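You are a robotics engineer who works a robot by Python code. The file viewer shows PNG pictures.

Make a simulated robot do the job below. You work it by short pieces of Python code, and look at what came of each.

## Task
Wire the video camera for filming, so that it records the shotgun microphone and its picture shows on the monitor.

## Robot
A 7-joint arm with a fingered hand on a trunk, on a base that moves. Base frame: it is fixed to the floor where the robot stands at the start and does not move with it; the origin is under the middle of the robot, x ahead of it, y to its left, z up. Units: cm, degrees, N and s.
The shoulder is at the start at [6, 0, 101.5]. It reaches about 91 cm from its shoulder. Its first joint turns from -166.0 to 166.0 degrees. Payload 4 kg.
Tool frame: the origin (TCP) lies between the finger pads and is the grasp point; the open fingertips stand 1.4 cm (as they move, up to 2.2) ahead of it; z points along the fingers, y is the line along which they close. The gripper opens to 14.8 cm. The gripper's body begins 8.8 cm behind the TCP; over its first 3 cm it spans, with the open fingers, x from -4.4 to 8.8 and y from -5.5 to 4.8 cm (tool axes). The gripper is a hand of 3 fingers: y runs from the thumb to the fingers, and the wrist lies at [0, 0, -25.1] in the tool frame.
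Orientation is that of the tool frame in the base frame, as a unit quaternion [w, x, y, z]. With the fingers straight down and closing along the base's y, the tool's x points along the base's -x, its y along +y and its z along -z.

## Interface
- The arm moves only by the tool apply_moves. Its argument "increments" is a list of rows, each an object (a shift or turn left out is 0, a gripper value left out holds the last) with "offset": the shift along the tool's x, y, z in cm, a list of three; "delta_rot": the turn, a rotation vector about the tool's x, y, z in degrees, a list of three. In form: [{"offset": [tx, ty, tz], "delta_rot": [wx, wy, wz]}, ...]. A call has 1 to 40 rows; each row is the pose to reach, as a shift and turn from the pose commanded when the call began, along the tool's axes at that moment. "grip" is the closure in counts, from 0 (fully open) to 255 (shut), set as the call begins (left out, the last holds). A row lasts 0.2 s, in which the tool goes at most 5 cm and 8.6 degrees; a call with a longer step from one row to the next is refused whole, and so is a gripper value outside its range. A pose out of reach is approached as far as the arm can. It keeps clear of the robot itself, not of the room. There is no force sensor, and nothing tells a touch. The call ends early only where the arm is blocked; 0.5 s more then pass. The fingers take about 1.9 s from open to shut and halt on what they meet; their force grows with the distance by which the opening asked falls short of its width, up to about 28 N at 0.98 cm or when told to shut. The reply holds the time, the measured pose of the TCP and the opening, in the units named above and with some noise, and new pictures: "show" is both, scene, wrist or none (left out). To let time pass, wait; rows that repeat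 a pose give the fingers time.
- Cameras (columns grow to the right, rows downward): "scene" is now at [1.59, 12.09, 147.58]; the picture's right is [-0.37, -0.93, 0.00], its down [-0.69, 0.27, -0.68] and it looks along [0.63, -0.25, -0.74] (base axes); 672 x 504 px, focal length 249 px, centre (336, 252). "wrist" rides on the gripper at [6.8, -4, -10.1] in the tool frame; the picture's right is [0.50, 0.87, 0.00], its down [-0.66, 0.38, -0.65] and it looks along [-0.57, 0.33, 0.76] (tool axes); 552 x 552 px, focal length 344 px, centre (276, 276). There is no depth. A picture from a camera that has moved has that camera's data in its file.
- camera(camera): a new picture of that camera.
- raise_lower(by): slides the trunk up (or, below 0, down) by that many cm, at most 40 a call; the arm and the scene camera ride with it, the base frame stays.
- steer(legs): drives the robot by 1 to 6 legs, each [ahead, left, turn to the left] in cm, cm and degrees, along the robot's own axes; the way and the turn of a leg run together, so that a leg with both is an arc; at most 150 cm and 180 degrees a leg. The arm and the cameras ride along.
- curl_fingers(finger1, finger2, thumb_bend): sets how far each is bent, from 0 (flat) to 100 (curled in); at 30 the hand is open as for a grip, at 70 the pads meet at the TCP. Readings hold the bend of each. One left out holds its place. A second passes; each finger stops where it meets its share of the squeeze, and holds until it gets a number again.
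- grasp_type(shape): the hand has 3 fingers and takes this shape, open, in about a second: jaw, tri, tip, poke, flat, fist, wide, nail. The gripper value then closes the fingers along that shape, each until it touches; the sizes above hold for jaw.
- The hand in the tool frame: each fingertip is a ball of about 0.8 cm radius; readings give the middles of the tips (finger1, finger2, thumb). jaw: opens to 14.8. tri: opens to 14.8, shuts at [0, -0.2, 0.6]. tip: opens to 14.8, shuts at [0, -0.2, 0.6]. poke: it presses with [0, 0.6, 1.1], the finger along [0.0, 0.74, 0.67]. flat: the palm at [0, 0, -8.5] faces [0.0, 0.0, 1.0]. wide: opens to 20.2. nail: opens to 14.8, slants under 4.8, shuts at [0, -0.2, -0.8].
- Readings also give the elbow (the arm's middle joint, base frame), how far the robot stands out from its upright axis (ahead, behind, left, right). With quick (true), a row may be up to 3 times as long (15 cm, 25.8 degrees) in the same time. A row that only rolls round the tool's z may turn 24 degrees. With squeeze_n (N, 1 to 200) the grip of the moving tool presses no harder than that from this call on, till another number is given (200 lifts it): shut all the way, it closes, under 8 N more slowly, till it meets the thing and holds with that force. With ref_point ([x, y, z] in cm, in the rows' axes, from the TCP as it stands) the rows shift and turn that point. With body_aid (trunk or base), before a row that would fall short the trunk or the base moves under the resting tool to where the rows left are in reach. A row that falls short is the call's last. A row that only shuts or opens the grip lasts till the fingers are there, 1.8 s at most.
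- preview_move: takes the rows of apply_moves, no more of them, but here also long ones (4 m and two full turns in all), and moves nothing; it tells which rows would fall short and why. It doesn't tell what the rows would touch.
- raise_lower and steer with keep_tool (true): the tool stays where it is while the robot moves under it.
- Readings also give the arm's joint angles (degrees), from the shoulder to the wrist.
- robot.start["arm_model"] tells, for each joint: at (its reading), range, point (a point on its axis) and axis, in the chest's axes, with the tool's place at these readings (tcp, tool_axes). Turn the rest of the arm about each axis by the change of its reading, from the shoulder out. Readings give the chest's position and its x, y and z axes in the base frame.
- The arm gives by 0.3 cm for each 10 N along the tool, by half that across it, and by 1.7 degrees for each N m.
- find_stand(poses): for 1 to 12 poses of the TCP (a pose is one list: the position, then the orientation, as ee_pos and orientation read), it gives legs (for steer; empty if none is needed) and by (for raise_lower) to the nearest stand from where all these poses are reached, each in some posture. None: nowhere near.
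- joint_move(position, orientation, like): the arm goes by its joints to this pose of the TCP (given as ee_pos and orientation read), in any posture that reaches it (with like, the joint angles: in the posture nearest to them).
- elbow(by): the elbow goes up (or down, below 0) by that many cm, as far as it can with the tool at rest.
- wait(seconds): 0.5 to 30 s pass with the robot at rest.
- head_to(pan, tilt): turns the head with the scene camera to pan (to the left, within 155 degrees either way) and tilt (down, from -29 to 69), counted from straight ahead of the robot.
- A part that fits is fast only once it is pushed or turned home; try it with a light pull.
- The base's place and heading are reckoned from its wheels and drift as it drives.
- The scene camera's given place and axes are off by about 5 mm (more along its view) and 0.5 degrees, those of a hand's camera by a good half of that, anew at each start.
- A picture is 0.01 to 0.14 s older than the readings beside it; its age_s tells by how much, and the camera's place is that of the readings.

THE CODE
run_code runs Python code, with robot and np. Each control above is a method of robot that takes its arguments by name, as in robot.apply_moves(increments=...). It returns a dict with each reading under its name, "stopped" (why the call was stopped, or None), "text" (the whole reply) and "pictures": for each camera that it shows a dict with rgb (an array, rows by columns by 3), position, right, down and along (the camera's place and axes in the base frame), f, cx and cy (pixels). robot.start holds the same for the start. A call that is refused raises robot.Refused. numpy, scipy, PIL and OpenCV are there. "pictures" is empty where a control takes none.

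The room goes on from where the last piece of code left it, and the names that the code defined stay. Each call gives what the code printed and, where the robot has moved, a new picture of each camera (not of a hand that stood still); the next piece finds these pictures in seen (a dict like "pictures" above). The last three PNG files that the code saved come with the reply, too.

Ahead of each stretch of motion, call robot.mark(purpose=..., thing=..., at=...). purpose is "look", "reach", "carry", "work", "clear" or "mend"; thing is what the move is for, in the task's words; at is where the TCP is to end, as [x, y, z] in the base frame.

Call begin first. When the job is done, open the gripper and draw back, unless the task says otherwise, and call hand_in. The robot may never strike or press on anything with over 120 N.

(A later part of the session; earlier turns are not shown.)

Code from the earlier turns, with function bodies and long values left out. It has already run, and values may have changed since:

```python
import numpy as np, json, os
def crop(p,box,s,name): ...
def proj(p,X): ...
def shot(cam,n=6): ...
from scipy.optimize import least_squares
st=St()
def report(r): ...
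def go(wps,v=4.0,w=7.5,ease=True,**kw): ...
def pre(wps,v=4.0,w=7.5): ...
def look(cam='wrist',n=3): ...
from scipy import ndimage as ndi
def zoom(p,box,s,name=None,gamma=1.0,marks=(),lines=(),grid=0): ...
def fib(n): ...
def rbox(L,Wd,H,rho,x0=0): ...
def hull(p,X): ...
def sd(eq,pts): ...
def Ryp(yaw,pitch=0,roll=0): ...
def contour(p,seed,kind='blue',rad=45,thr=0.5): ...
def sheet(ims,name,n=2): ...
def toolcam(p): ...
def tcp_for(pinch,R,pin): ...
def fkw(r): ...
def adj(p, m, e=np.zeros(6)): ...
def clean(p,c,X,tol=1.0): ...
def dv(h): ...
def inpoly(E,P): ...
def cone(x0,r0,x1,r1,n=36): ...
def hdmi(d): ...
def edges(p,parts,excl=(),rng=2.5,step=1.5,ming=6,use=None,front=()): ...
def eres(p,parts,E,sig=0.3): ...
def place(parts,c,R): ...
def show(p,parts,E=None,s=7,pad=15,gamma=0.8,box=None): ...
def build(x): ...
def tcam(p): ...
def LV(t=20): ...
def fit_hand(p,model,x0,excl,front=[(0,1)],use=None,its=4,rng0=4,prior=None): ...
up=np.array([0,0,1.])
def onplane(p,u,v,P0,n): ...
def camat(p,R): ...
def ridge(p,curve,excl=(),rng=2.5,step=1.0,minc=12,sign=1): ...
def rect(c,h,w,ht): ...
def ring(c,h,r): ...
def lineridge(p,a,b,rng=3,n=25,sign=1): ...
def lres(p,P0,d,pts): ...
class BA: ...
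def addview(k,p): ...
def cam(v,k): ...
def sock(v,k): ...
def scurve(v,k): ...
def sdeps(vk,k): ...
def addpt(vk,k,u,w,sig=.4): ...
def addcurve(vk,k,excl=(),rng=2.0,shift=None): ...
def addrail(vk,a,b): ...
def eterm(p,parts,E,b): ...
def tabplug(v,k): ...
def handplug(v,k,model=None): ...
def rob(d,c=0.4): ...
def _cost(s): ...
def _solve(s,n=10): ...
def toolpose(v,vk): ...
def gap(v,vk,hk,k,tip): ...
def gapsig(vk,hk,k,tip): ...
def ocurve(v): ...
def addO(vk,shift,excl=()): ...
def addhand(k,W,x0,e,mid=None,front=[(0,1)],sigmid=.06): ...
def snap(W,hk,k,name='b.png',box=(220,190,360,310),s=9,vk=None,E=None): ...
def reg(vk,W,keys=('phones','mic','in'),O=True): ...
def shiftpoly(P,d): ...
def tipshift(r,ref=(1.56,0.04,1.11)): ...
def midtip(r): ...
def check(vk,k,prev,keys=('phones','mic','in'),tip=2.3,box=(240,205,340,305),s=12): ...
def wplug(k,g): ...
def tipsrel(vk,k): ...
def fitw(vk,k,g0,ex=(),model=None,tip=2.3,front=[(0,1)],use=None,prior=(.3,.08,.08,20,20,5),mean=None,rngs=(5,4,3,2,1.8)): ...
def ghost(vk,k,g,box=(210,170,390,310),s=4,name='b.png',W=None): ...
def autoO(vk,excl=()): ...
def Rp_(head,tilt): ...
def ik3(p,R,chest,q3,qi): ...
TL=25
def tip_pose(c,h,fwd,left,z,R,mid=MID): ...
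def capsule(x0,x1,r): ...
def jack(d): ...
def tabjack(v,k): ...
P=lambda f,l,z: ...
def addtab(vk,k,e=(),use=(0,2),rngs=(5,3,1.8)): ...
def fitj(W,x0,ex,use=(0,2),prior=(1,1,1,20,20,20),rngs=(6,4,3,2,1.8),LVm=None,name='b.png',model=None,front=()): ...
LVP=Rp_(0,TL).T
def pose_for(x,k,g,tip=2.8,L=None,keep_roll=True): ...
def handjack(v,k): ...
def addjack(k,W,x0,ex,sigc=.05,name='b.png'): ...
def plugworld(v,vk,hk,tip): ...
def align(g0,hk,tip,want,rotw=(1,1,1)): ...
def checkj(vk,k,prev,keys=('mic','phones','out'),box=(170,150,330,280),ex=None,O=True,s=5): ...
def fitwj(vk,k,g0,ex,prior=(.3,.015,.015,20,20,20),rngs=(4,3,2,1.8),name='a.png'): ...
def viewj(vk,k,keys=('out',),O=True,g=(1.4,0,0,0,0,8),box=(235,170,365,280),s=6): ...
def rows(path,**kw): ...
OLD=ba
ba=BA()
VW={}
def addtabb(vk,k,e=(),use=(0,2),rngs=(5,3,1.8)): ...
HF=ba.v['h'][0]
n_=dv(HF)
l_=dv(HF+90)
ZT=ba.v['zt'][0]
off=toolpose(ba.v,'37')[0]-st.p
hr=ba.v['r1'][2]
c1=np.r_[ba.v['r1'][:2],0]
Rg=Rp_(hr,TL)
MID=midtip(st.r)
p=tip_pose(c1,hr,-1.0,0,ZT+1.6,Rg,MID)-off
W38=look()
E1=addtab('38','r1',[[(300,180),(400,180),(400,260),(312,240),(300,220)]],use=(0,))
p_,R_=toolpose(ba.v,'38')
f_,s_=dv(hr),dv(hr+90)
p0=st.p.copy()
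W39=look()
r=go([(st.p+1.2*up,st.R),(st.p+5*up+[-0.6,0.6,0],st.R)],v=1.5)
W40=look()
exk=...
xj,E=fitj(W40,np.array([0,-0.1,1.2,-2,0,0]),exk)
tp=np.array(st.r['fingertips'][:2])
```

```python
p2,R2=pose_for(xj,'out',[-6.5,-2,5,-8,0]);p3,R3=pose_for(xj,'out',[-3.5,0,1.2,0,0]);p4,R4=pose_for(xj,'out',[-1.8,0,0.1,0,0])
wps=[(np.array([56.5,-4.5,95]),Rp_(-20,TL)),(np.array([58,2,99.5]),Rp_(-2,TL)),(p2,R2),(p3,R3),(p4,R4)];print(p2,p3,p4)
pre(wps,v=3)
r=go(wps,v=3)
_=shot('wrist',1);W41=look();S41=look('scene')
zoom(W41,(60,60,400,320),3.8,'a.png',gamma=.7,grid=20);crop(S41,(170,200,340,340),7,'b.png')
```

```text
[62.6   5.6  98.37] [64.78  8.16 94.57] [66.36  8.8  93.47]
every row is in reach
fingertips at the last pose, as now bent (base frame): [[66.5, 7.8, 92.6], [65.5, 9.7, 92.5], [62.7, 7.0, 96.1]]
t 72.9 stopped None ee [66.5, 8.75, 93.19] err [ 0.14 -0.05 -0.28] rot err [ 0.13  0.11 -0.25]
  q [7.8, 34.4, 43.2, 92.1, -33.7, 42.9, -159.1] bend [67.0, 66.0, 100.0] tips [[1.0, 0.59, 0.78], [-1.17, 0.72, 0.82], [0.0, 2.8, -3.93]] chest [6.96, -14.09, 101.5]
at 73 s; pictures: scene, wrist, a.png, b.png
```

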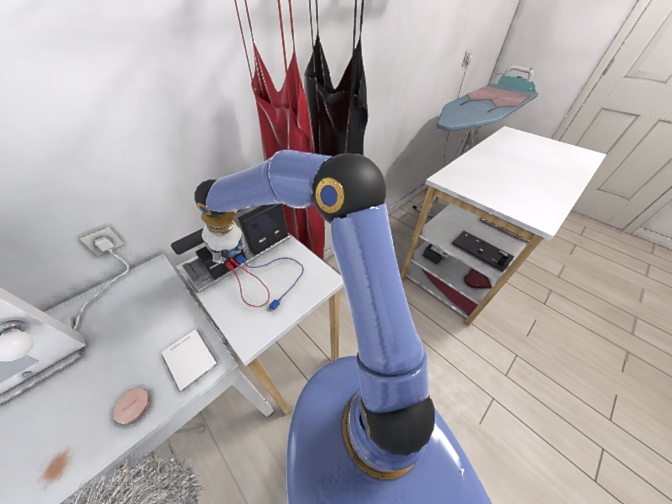

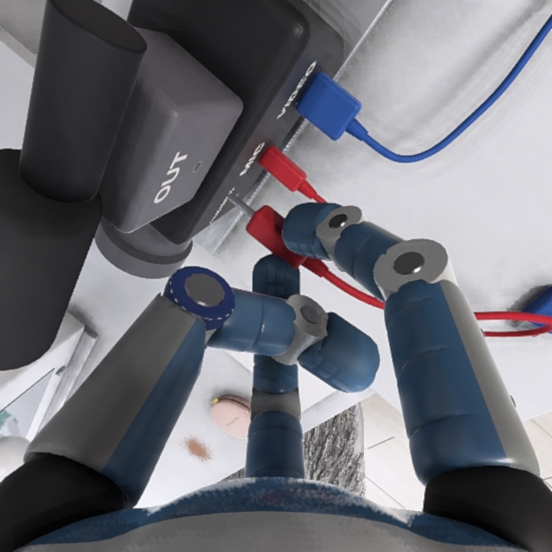

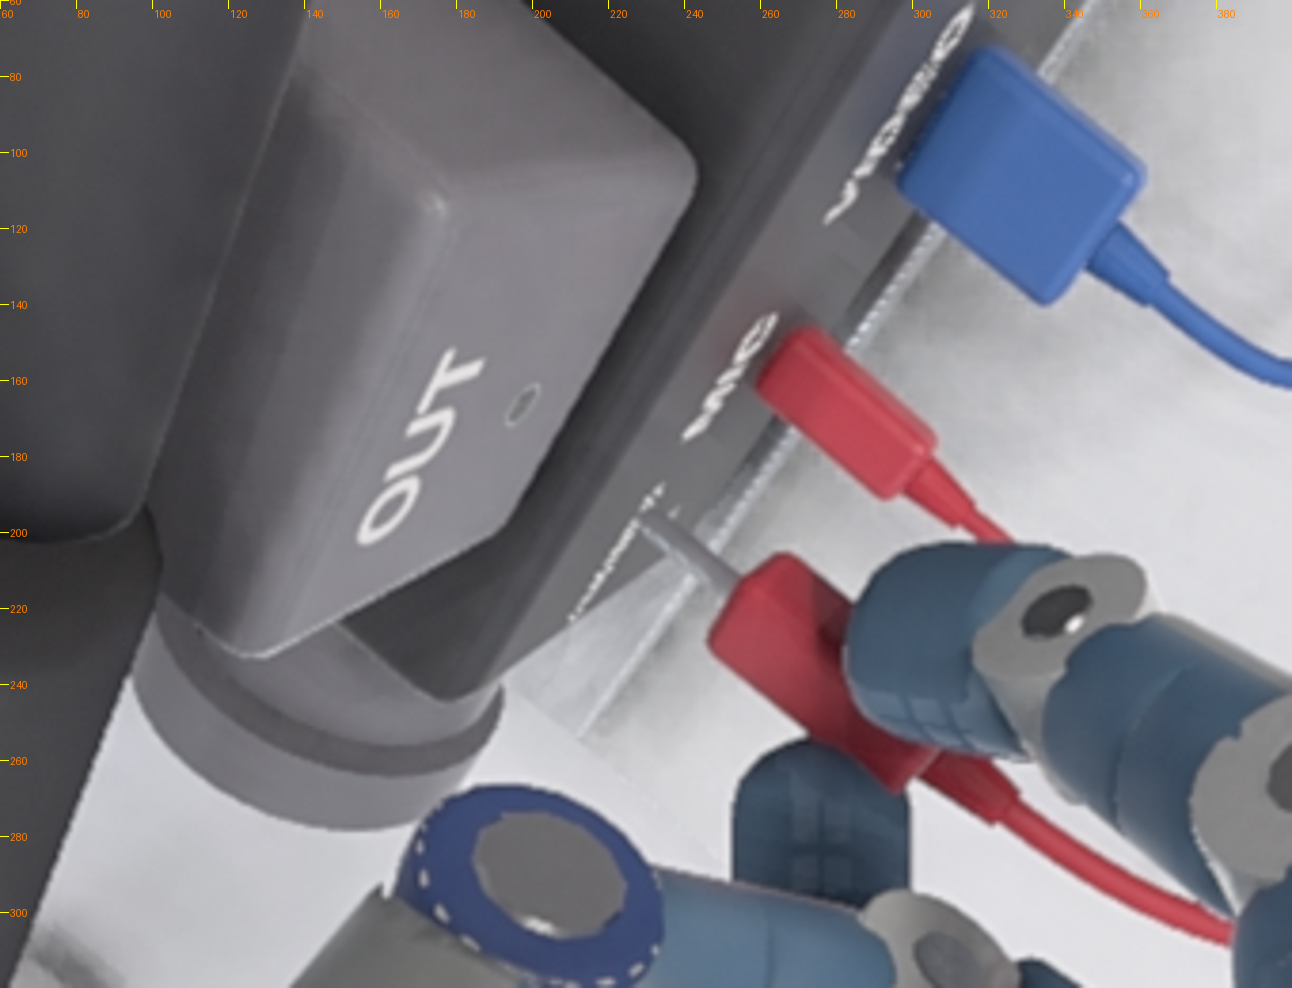

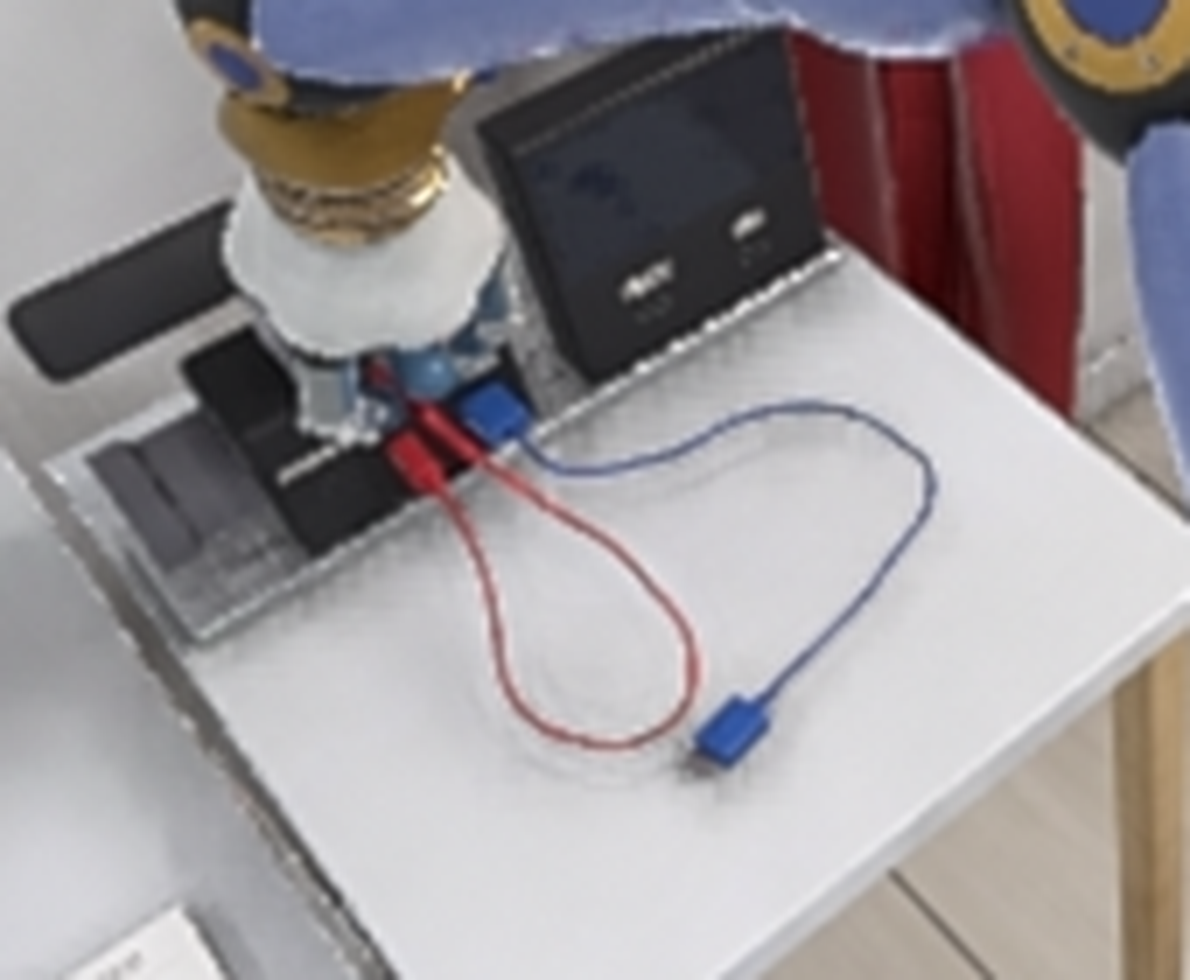

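```python
def oldcam(k): return adj(globals()['W'+k],OLD.v['m'],OLD.v['e'+k])
def o2curve(v,x=None):
    x=v['O2'] if x is None else x
    a=np.linspace(0,2*np.pi,40,endpoint=False);l=dv(v['h'][0]+90);return sock(v,'out')+(x[0]+x[2]*np.cos(a))[:,None]*l+(x[1]+x[3]*np.sin(a))[:,None]*up
c=oldcam('30');Oc=onplane(c,63,340,sock(OLD.v,'out'),n_)-sock(OLD.v,'out');x=np.array([Oc@l_,Oc[2],.36,.4]);print(x)
for rng in(6,3):
    ob=[(oldcam(k),ridge(oldcam(k),o2curve(OLD.v,x),(),rng)) for k in('29','30','31','32')]
    s=least_squares(lambda x:np.concatenate([rob(sd(hull(c,o2curve(OLD.v,x))[1],p)) for c,p in ob]),x);x=s.x;print(x,np.sqrt(np.mean(s.fun**2)))
ba.par('O2',x,[.015,.015,.01,.01])
def addO2(vk):
    c=cam(ba.v,vk);img=np.asarray(VW[vk]['rgb'],float).mean(2);P=proj(c,o2curve(ba.v));best=None
    for dx in np.arange(-7,7.1,.5):
        for dy in np.arange(-7,7.1,.5):
            val=np.percentile(ndi.map_coordinates(img,[P[:,1]+dy-.5,P[:,0]+dx-.5],order=1),25)
            if best is None or val>best[0]: best=(val,dx,dy)
    print('O2',np.round(best,1));c=dict(c,cx=c['cx']+best[1],cy=c['cy']+best[2]);pts=ridge(c,o2curve(ba.v),(),2.2);w=min(1,np.sqrt(12/len(pts)))/0.25
    ba.terms.append(('O2'+vk,['m','e'+vk,'h','video','out','O2'],lambda v:rob(sd(hull(cam(v,vk),o2curve(v))[1],pts))*w))
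ba.par('sv',[.87,0,0,2,0,0],[.03,.02,.02,1.5,1,1]);ba.par('sm',[1.4,0,0,0,0,3],[.03,.015,.015,1,1,10])
def seated(v,k):
    g=v['sv'] if k=='video' else v['sm'];Rf=Ryp(v['h'][0]);Rp=Rf@Ryp(*g[3:]);M,t=(hdmi(v['D']),2.3) if k=='video' else (jack(v['J']),2.8)
    return place(M,sock(v,k)+Rf@np.array([0,g[1],g[2]])+Rp@[g[0]-t,0,0],Rp)
def addseat(vk,k,e=(),rngs=(4,2)):
    for rng in rngs:
        ba.terms=[t for t in ba.terms if t[0]!=f's{k}{vk}']
        E=edges(cam(ba.v,vk),seated(ba.v,k),e,rng=rng,use=(0,2),front=[(0,1)])
        ba.terms.append((f's{k}{vk}',['m','e'+vk,'h','video','mic','eb','sv' if k=='video' else 'sm'],lambda v,E=E:0.6*eterm(cam(v,vk),seated(v,k),E,v['eb'][0])))
        ba.solve(2)
    return E
reg('41',W41,('out',));ba.solve(3);addO2('41');ba.solve(2);Ev=addseat('41','video');Em=addseat('41','mic')
addjack('p41',W41,xj,exk);ba.solve(5);ba.rep(['h','video','e41','sv','sm','p41']);print({n:round(float(f(ba.v)@f(ba.v)),1) for n,d,f in ba.terms if '41' in n})
g0=gapsig('41','p41','out',2.8)
V=cam(ba.v,'41');zoom(W41,(140,60,380,220),5.5,'a.png',gamma=.7,lines=[hull(V,X)[0] for X in seated(ba.v,'video')+seated(ba.v,'mic')+[o2curve(ba.v),scurve(ba.v,'out')]])
```

```text
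[0.84 1.91 0.36 0.4 ]
[0.82 1.9  0.33 0.37] 0.5006435421074719
[0.81 1.9  0.33 0.37] 0.4777835907297511
  out [196.03 167.66] [ 6.8  1.5 -1. ]
O2 [200.6   0.5  -0.5]
in hand [-0.04  0.23  1.51 -2.69  4.19 -0.68] +- [0.02 0.01 0.03 1.13 1.97 2.06]
h [22.1] +- [0.2]
video [71.72  7.1  84.88] +- [0.09 0.08 0.06]
e41 [-0.01  0.03  0.02 -0.02 -0.08  0.03] +- [0.08 0.08 0.07 0.1  0.11 0.11]
sv [ 0.87 -0.01  0.    2.16  0.07 -1.03] +- [0.02 0.02 0.02 0.35 0.91 0.88]
sm [ 1.4   0.   -0.   -0.5   0.15  6.72] +- [0.02 0.01 0.01 0.45 0.91 1.53]
p41 [-0.05  0.23  1.51 -2.65  3.83 -1.16] +- [0.04 0.04 0.06 1.14 1.99 2.29]
{'cv41out': 48.2, 'O241': 3.6, 'svideo41': 8.0, 'smic41': 5.4, 'p41': 18.3}
tip rel. socket (in, left, up | yaw, pitch, roll) [-1.61  0.12 -0.06  1.26  0.72 -0.87] +- [0.02 0.07 0.13 1.15 1.99 2.26]
at 73 s; pictures: b.png, a.png
```

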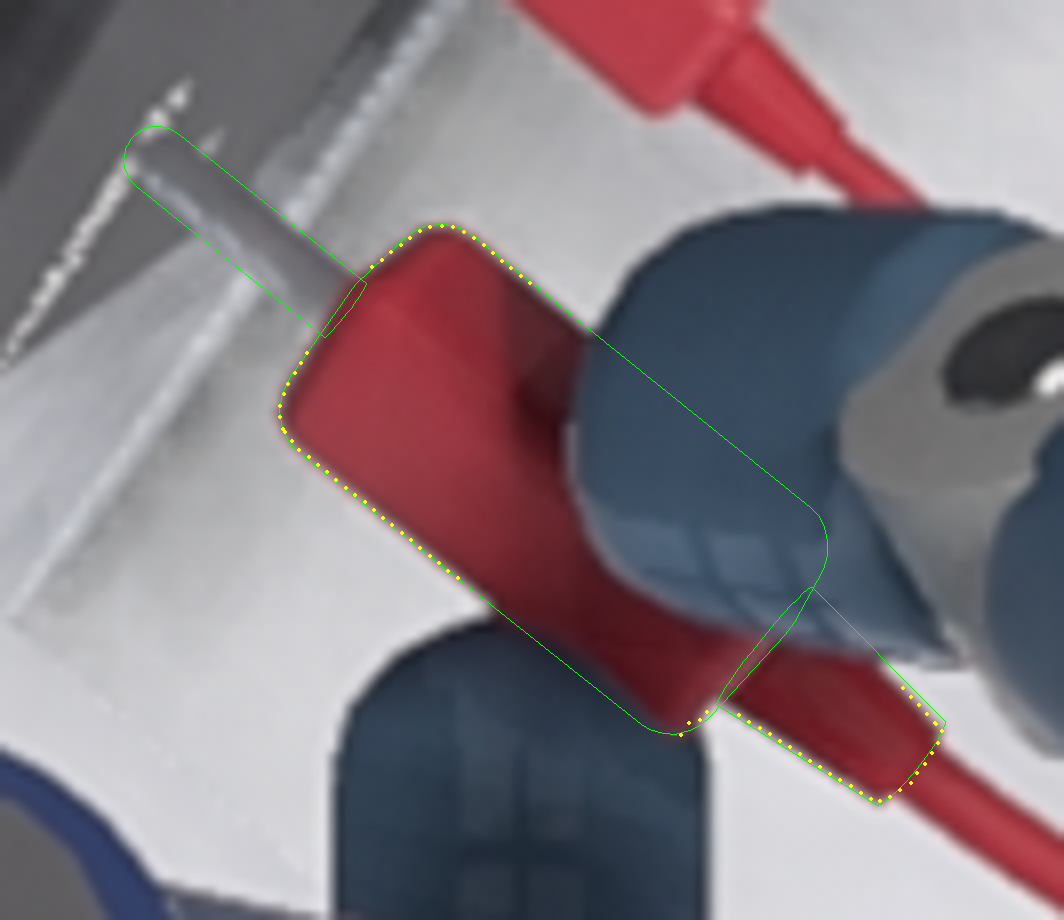

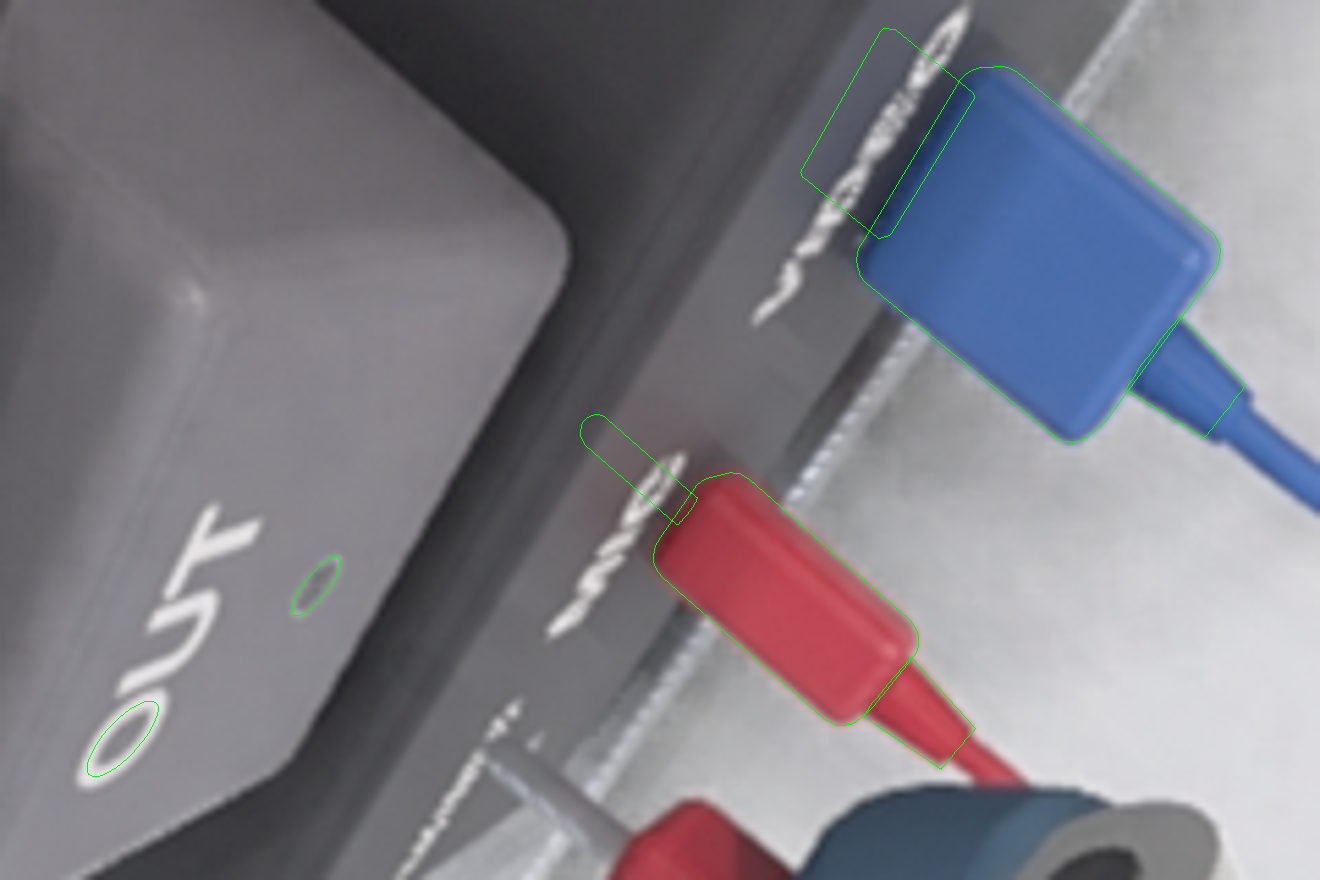

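```python
HF=ba.v['h'][0];n_=dv(HF);l_=dv(HF+90)
p,R=align(g0,'p41',2.8,[-0.15,0,0],(1,.5,0))
robot.mark(purpose='work',thing='microphone cable plug into the microphone OUT socket',at=[float(a) for a in p+1.5*n_])
r=go([(p,R)],v=0.8)
def checko(vk,prev,ex,ring=True,box=(205,170,285,240),s=10,fit=True):
    _=shot('wrist',1);W=look();globals()['W'+vk]=W;reg(vk,W,('out',) if ring else ());ba.solve(1);addO2(vk);ba.solve(2);addseat(vk,'video')
    if fit:
        addjack('p'+vk,W,ba.v[prev].copy(),ex);ba.solve(4);g=gapsig(vk,'p'+vk,'out',2.8)
        L=[hull(adj(toolcam(W),ba.v['m']),X)[0] for X in handjack(ba.v,'p'+vk)]
    else:
        g=None;Rp=Ryp(HF);L=[hull(cam(ba.v,vk),X)[0] for X in place(jack(ba.v['J']),sock(ba.v,'out')+Rp@[-1.4,0,0],Rp)]
    print('true-cmd',Ryp(HF).T@(toolpose(ba.v,vk)[0]-st.p));tipsrel(vk,'out')
    L.append(hull(cam(ba.v,vk),scurve(ba.v,'out'))[0])
    sheet([zoom(W,box,s,gamma=.9,lines=L,grid=20),zoom(W,box,s,gamma=.9)],'a.png');return g
g0=checko('42','p41',exk,ring=False,box=(200,165,280,235))
```

```text
t 73.7 stopped None ee [67.9, 9.39, 93.42] err [ 0.17  0.09 -0.13] rot err [ 0.11 -0.03 -0.2 ]
  q [5.8, 36.4, 42.2, 88.1, -34.2, 45.0, -158.2] bend [67.0, 66.0, 100.0] tips [[1.0, 0.59, 0.78], [-1.17, 0.72, 0.82], [0.0, 2.8, -3.93]] chest [6.99, -14.08, 101.5]
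O2 [182.5  -0.5  -0.5]
in hand [-0.06  0.24  1.53 -2.88  4.55 -1.32] +- [0.02 0.01 0.03 1.15 2.01 2.2 ]
tip rel. socket (in, left, up | yaw, pitch, roll) [-0.2   0.07  0.13 -0.2   1.04 -1.39] +- [0.02 0.08 0.13 1.18 2.05 2.34]
true-cmd [ 0.11  0.09 -0.13]
tcp [-3.34  0.    1.59] tips [array([-3.55, -1.  ,  0.64]), array([-3.76,  1.16,  0.57]), array([-7.39, -0.2 ,  4.2 ])]
at 74 s; pictures: scene, wrist, b.png, a.png
```

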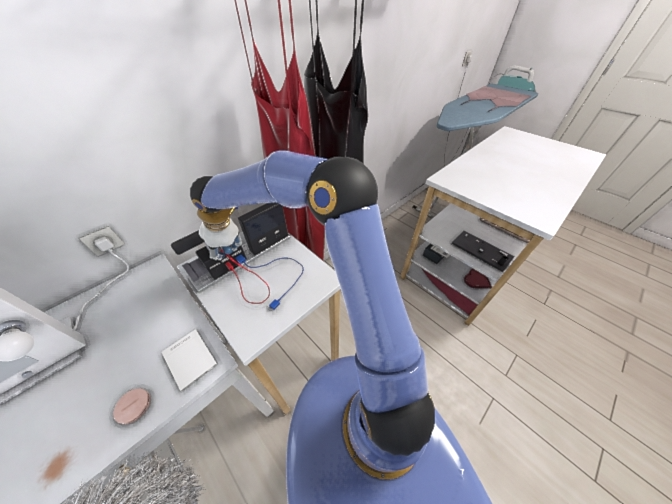

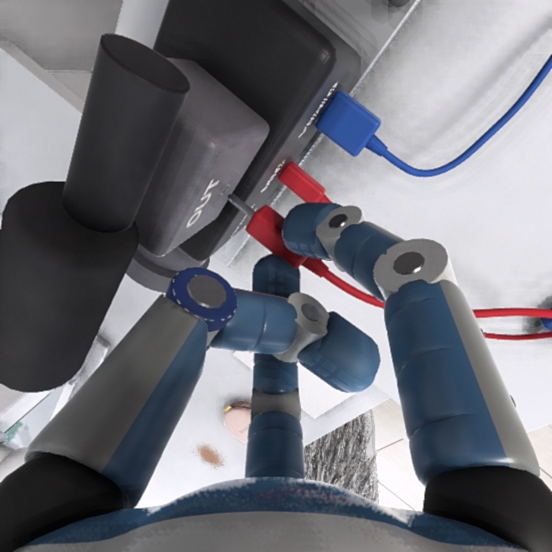

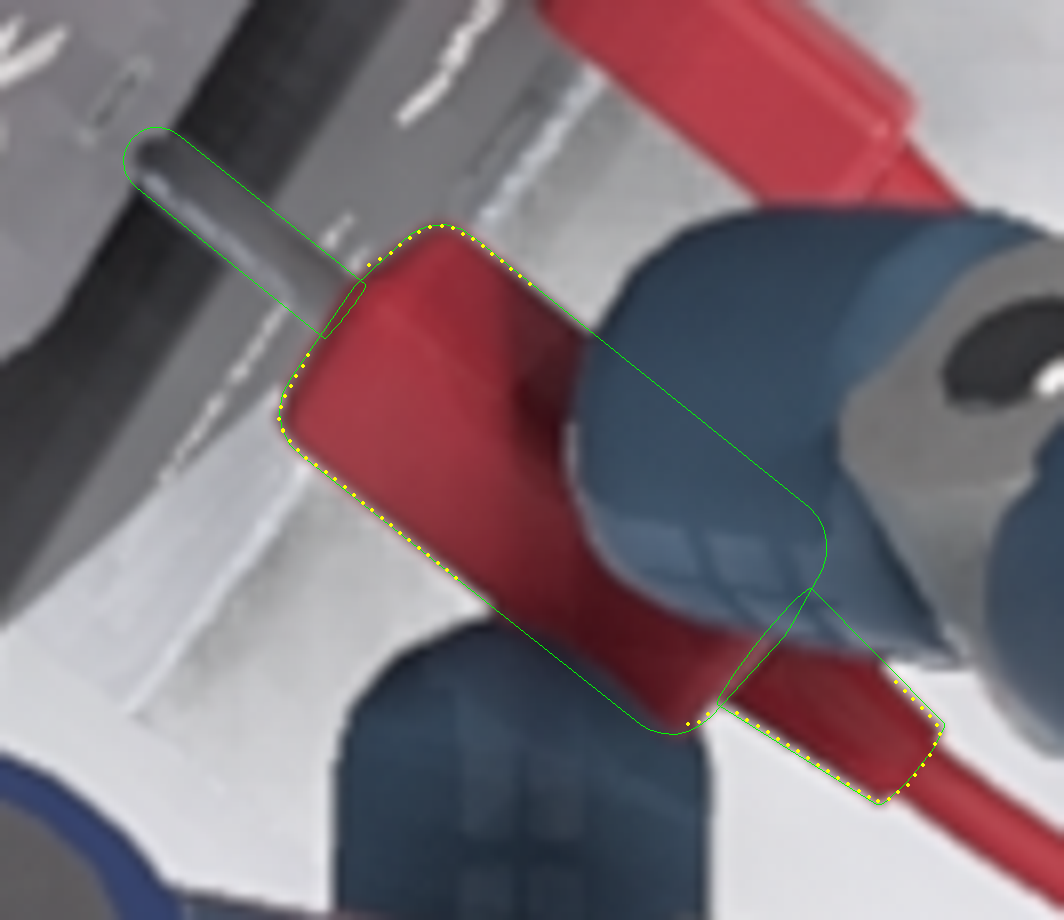

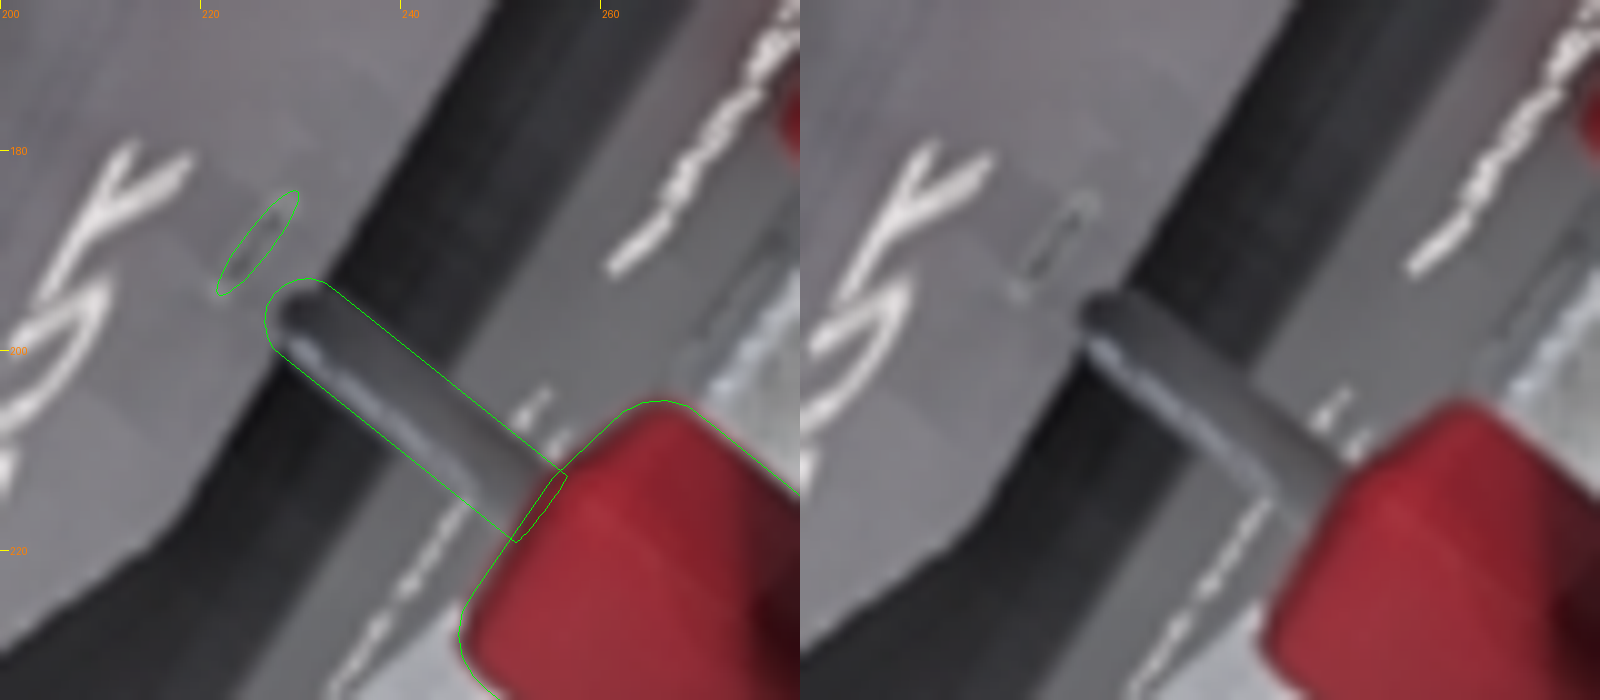

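```python
d=-0.075*l_-0.125*up
r=go([(st.p+d,st.R),(st.p+d+0.7*n_,st.R)],v=0.25,ease=False)
g0=checko('43','p42',exk,ring=False,box=(210,170,290,240))
```

```text
t 74.9 stopped None ee [68.27, 9.53, 93.45] err [-0.14  0.04  0.02] rot err [ 0.11 -0.03 -0.2 ]
  q [5.3, 37.3, 42.0, 86.4, -34.4, 45.8, -158.5] bend [67.0, 66.0, 100.0] tips [[1.0, 0.65, 0.72], [-1.27, 0.8, 0.78], [0.0, 2.8, -3.93]] chest [6.97, -14.09, 101.5]
O2 [166.6   3.   -2. ]
in hand [-0.03  0.32  1.53 -4.31  3.64 -1.81] +- [0.02 0.01 0.03 1.07 1.91 2.37]
tip rel. socket (in, left, up | yaw, pitch, roll) [ 0.34 -0.04  0.05 -1.42 -0.24 -2.41] +- [0.01 0.07 0.13 1.15 2.02 2.49]
true-cmd [0.   0.1  0.02]
tcp [-2.74 -0.04  1.62] tips [array([-3.03, -1.04,  0.7 ]), array([-3.25,  1.22,  0.6 ]), array([-6.79, -0.24,  4.23])]
at 75 s; pictures: scene, wrist, b.png, a.png
```

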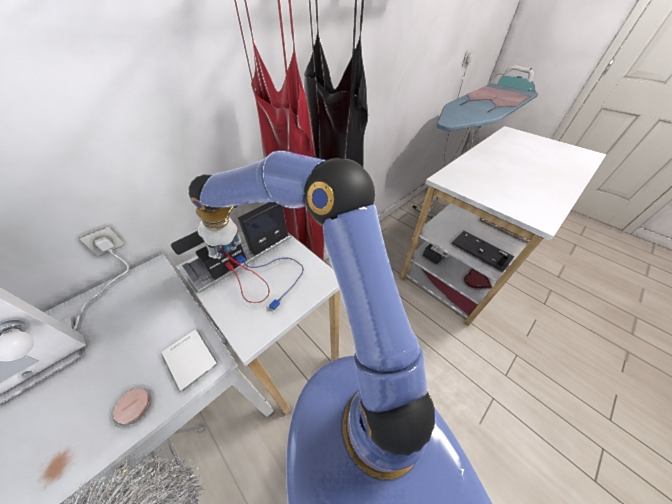

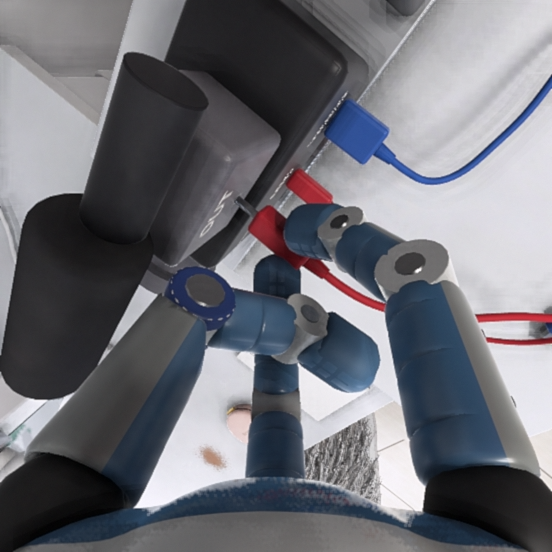

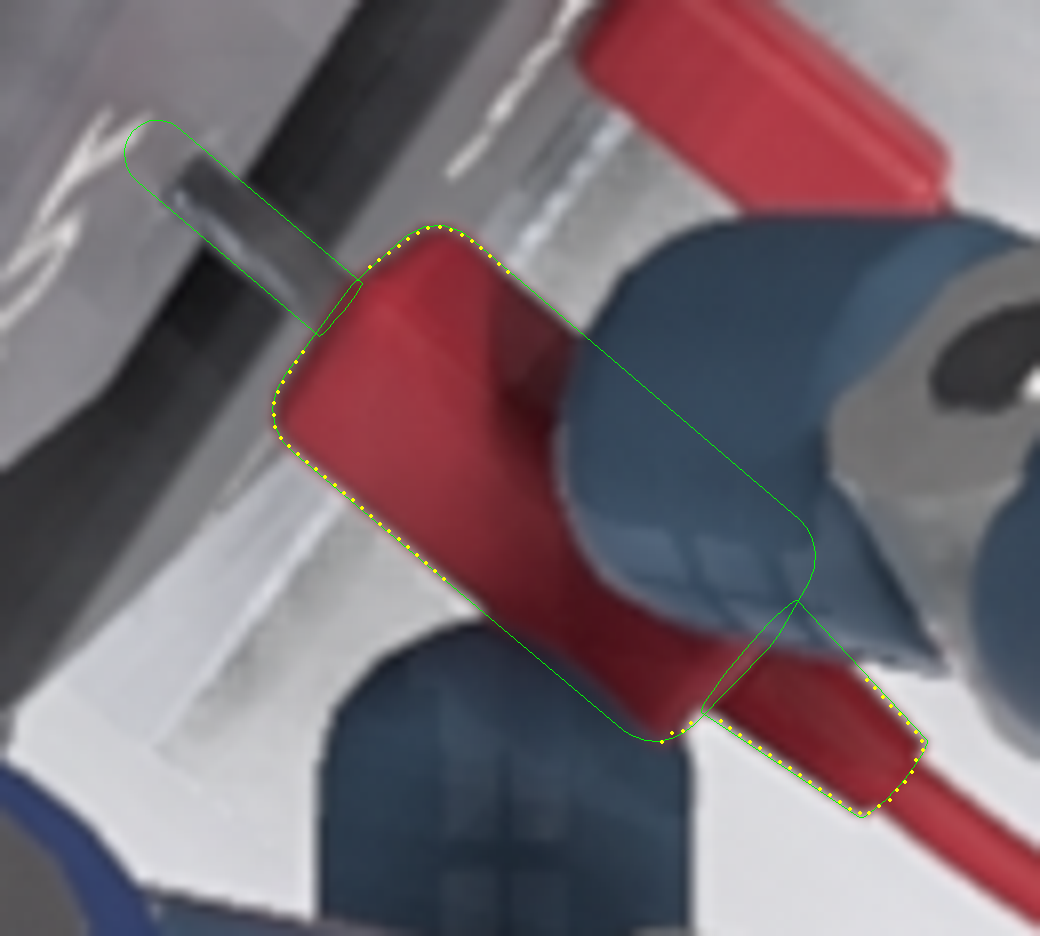

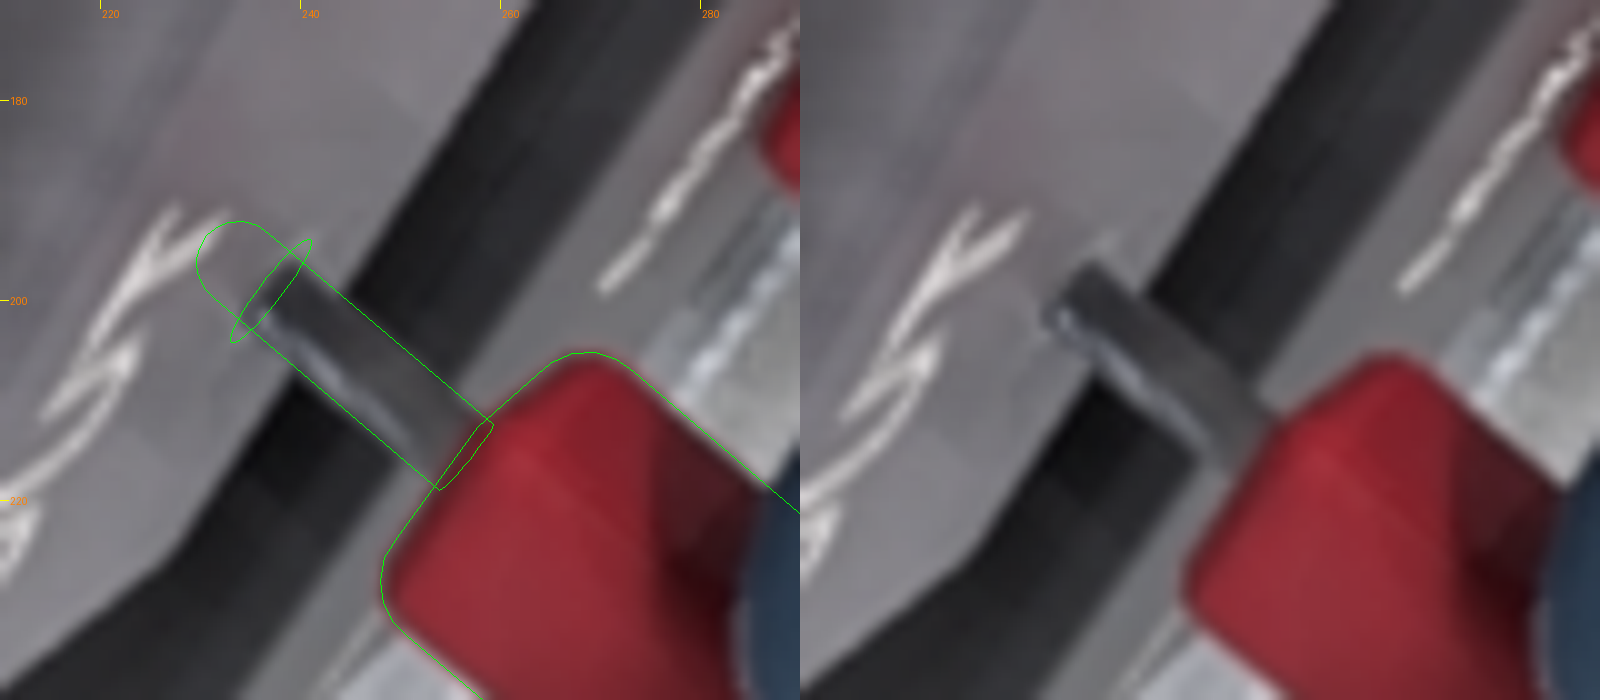

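```python
r=go([(st.p+0.85*n_-0.1*up-0.03*l_,st.R)],v=0.22,ease=False)
_=shot('wrist',2);W44=look();addview('44',W44);addseat('44','video',rngs=(7,4,2))
addjack('p44',W44,ba.v['p43'].copy()+np.r_[midtip(st.r)-midtip(W43['r']),0,0,0],shiftpoly(exk,(3,0)));ba.solve(3);g0=gapsig('44','p44','out',2.8)
print('true-cmd',Ryp(HF).T@(toolpose(ba.v,'44')[0]-st.p));tipsrel('44','out');zoom(W44,(215,170,335,290),8,'a.png',gamma=.8,grid=20)
```

```text
t 76.1 stopped None ee [69.05, 9.69, 93.43] err [-0.16 -0.09  0.1 ] rot err [ 0.1  -0.05 -0.1 ]
  q [4.6, 38.6, 41.8, 84.3, -34.6, 46.7, -159.0] bend [67.0, 65.0, 100.0] tips [[0.94, 0.98, 0.67], [-1.24, 0.96, 0.83], [0.0, 2.8, -3.93]] chest [6.93, -14.11, 101.5]
in hand [-0.02  0.48  1.46 -2.41  3.13  1.87] +- [0.02 0.01 0.04 1.28 2.25 3.58]
tip rel. socket (in, left, up | yaw, pitch, roll) [ 0.81  0.03 -0.09  0.81 -0.95 -0.4 ] +- [0.02 0.08 0.15 1.19 2.1  2.24]
true-cmd [-0.2   0.08  0.07]
tcp [-2.07 -0.08  1.54] tips [array([-2.69, -1.05,  0.55]), array([-2.71,  1.13,  0.42]), array([-6.12, -0.3 ,  4.15])]
at 76 s; pictures: scene, wrist, b.png, a.png
```

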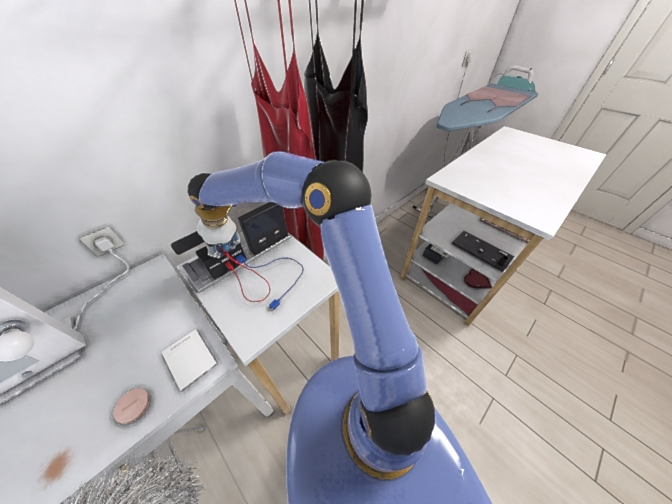

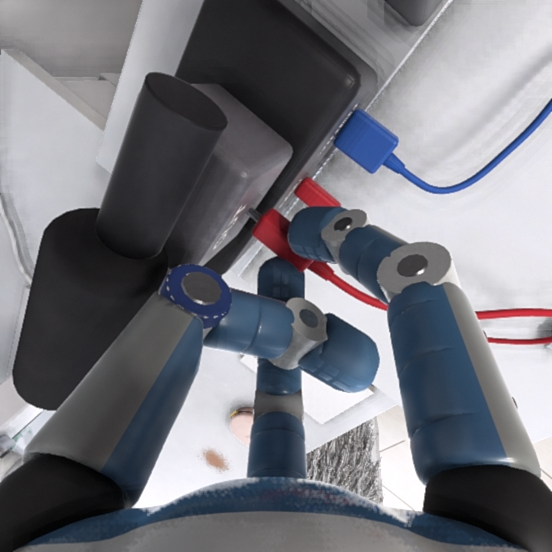

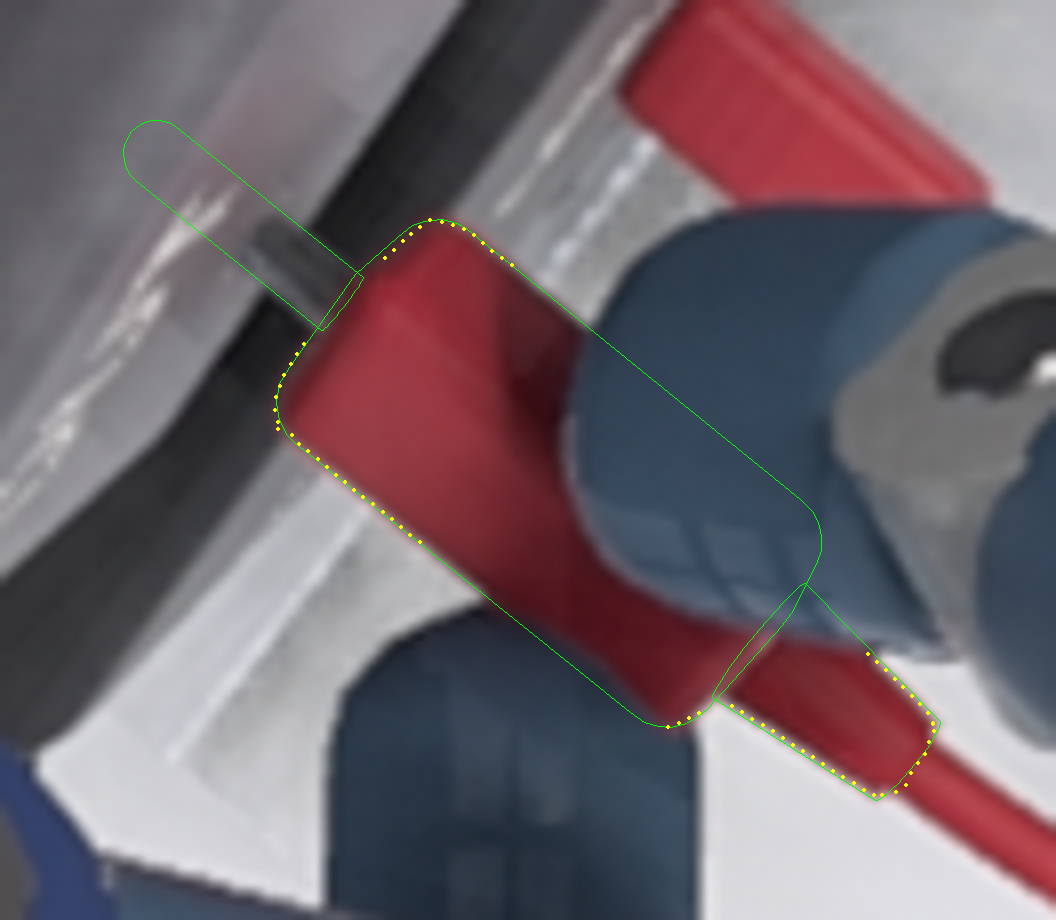

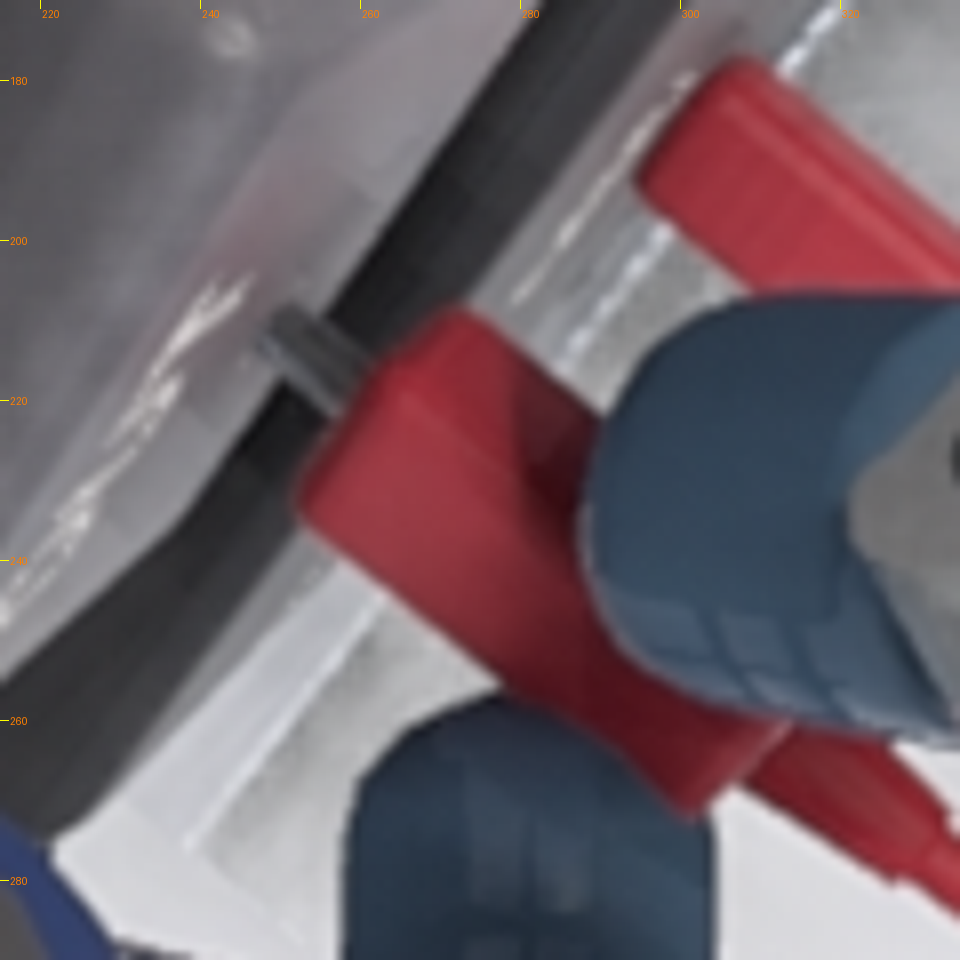

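```python
r=go([(st.p-0.45*n_,st.R)],v=0.45,ease=False)
r=robot.curl_fingers(finger1=61,finger2=61);report(r)
Rn=Rp_(HF,TL);pn=sock(ba.v,'out')+Ryp(HF)@(np.array([-3.8,0,0.82])-[0.05,0.09,-0.05])
r=go([(pn,Rn)],v=0.8,w=5,ease=False)
g0=checko('45',None,None,ring=False,box=(190,150,370,290),s=4.3,fit=False)
```

```text
t 77.3 stopped None ee [68.93, 9.59, 93.27] err [ 0.14 -0.03 -0.06] rot err [ 0.23 -0.1  -0.25]
  q [5.1, 38.0, 41.9, 85.5, -34.6, 45.9, -158.7] bend [67.0, 65.0, 100.0] tips [[0.97, 0.71, 0.7], [-1.21, 0.86, 0.78], [0.0, 2.8, -3.93]] chest [7.01, -14.07, 101.5]
t 78.5 stopped None ee [68.61, 9.5, 93.29] err [-0.18 -0.12 -0.04] rot err [ 0.23 -0.1  -0.25]
  q [5.1, 37.9, 41.9, 85.6, -34.6, 46.0, -158.8] bend [61.0, 61.0, 100.0] tips [[2.09, 1.16, 0.6], [-2.08, 1.35, 0.61], [0.0, 2.8, -3.93]] chest [6.98, -14.08, 101.5]
t 80.0 stopped None ee [67.32, 9.04, 92.79] err [-0.03 -0.07  0.07] rot err [-0.02  0.29 -0.05]
  q [5.0, 33.6, 39.7, 93.5, -36.5, 38.7, -152.1] bend [61.0, 61.0, 100.0] tips [[2.09, 1.16, 0.6], [-2.11, 1.29, 0.55], [0.02, 2.87, -3.83]] chest [6.98, -14.08, 101.5]
O2 [202.9   1.    2.5]
true-cmd [-0.02  0.03  0.13]
tcp [-3.84 -0.07  0.98] tips [array([-4.65, -2.15, -0.05]), array([-4.78,  2.05, -0.05]), array([-8.06, -0.08,  3.25])]
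at 80 s; pictures: scene, wrist, a.png
```

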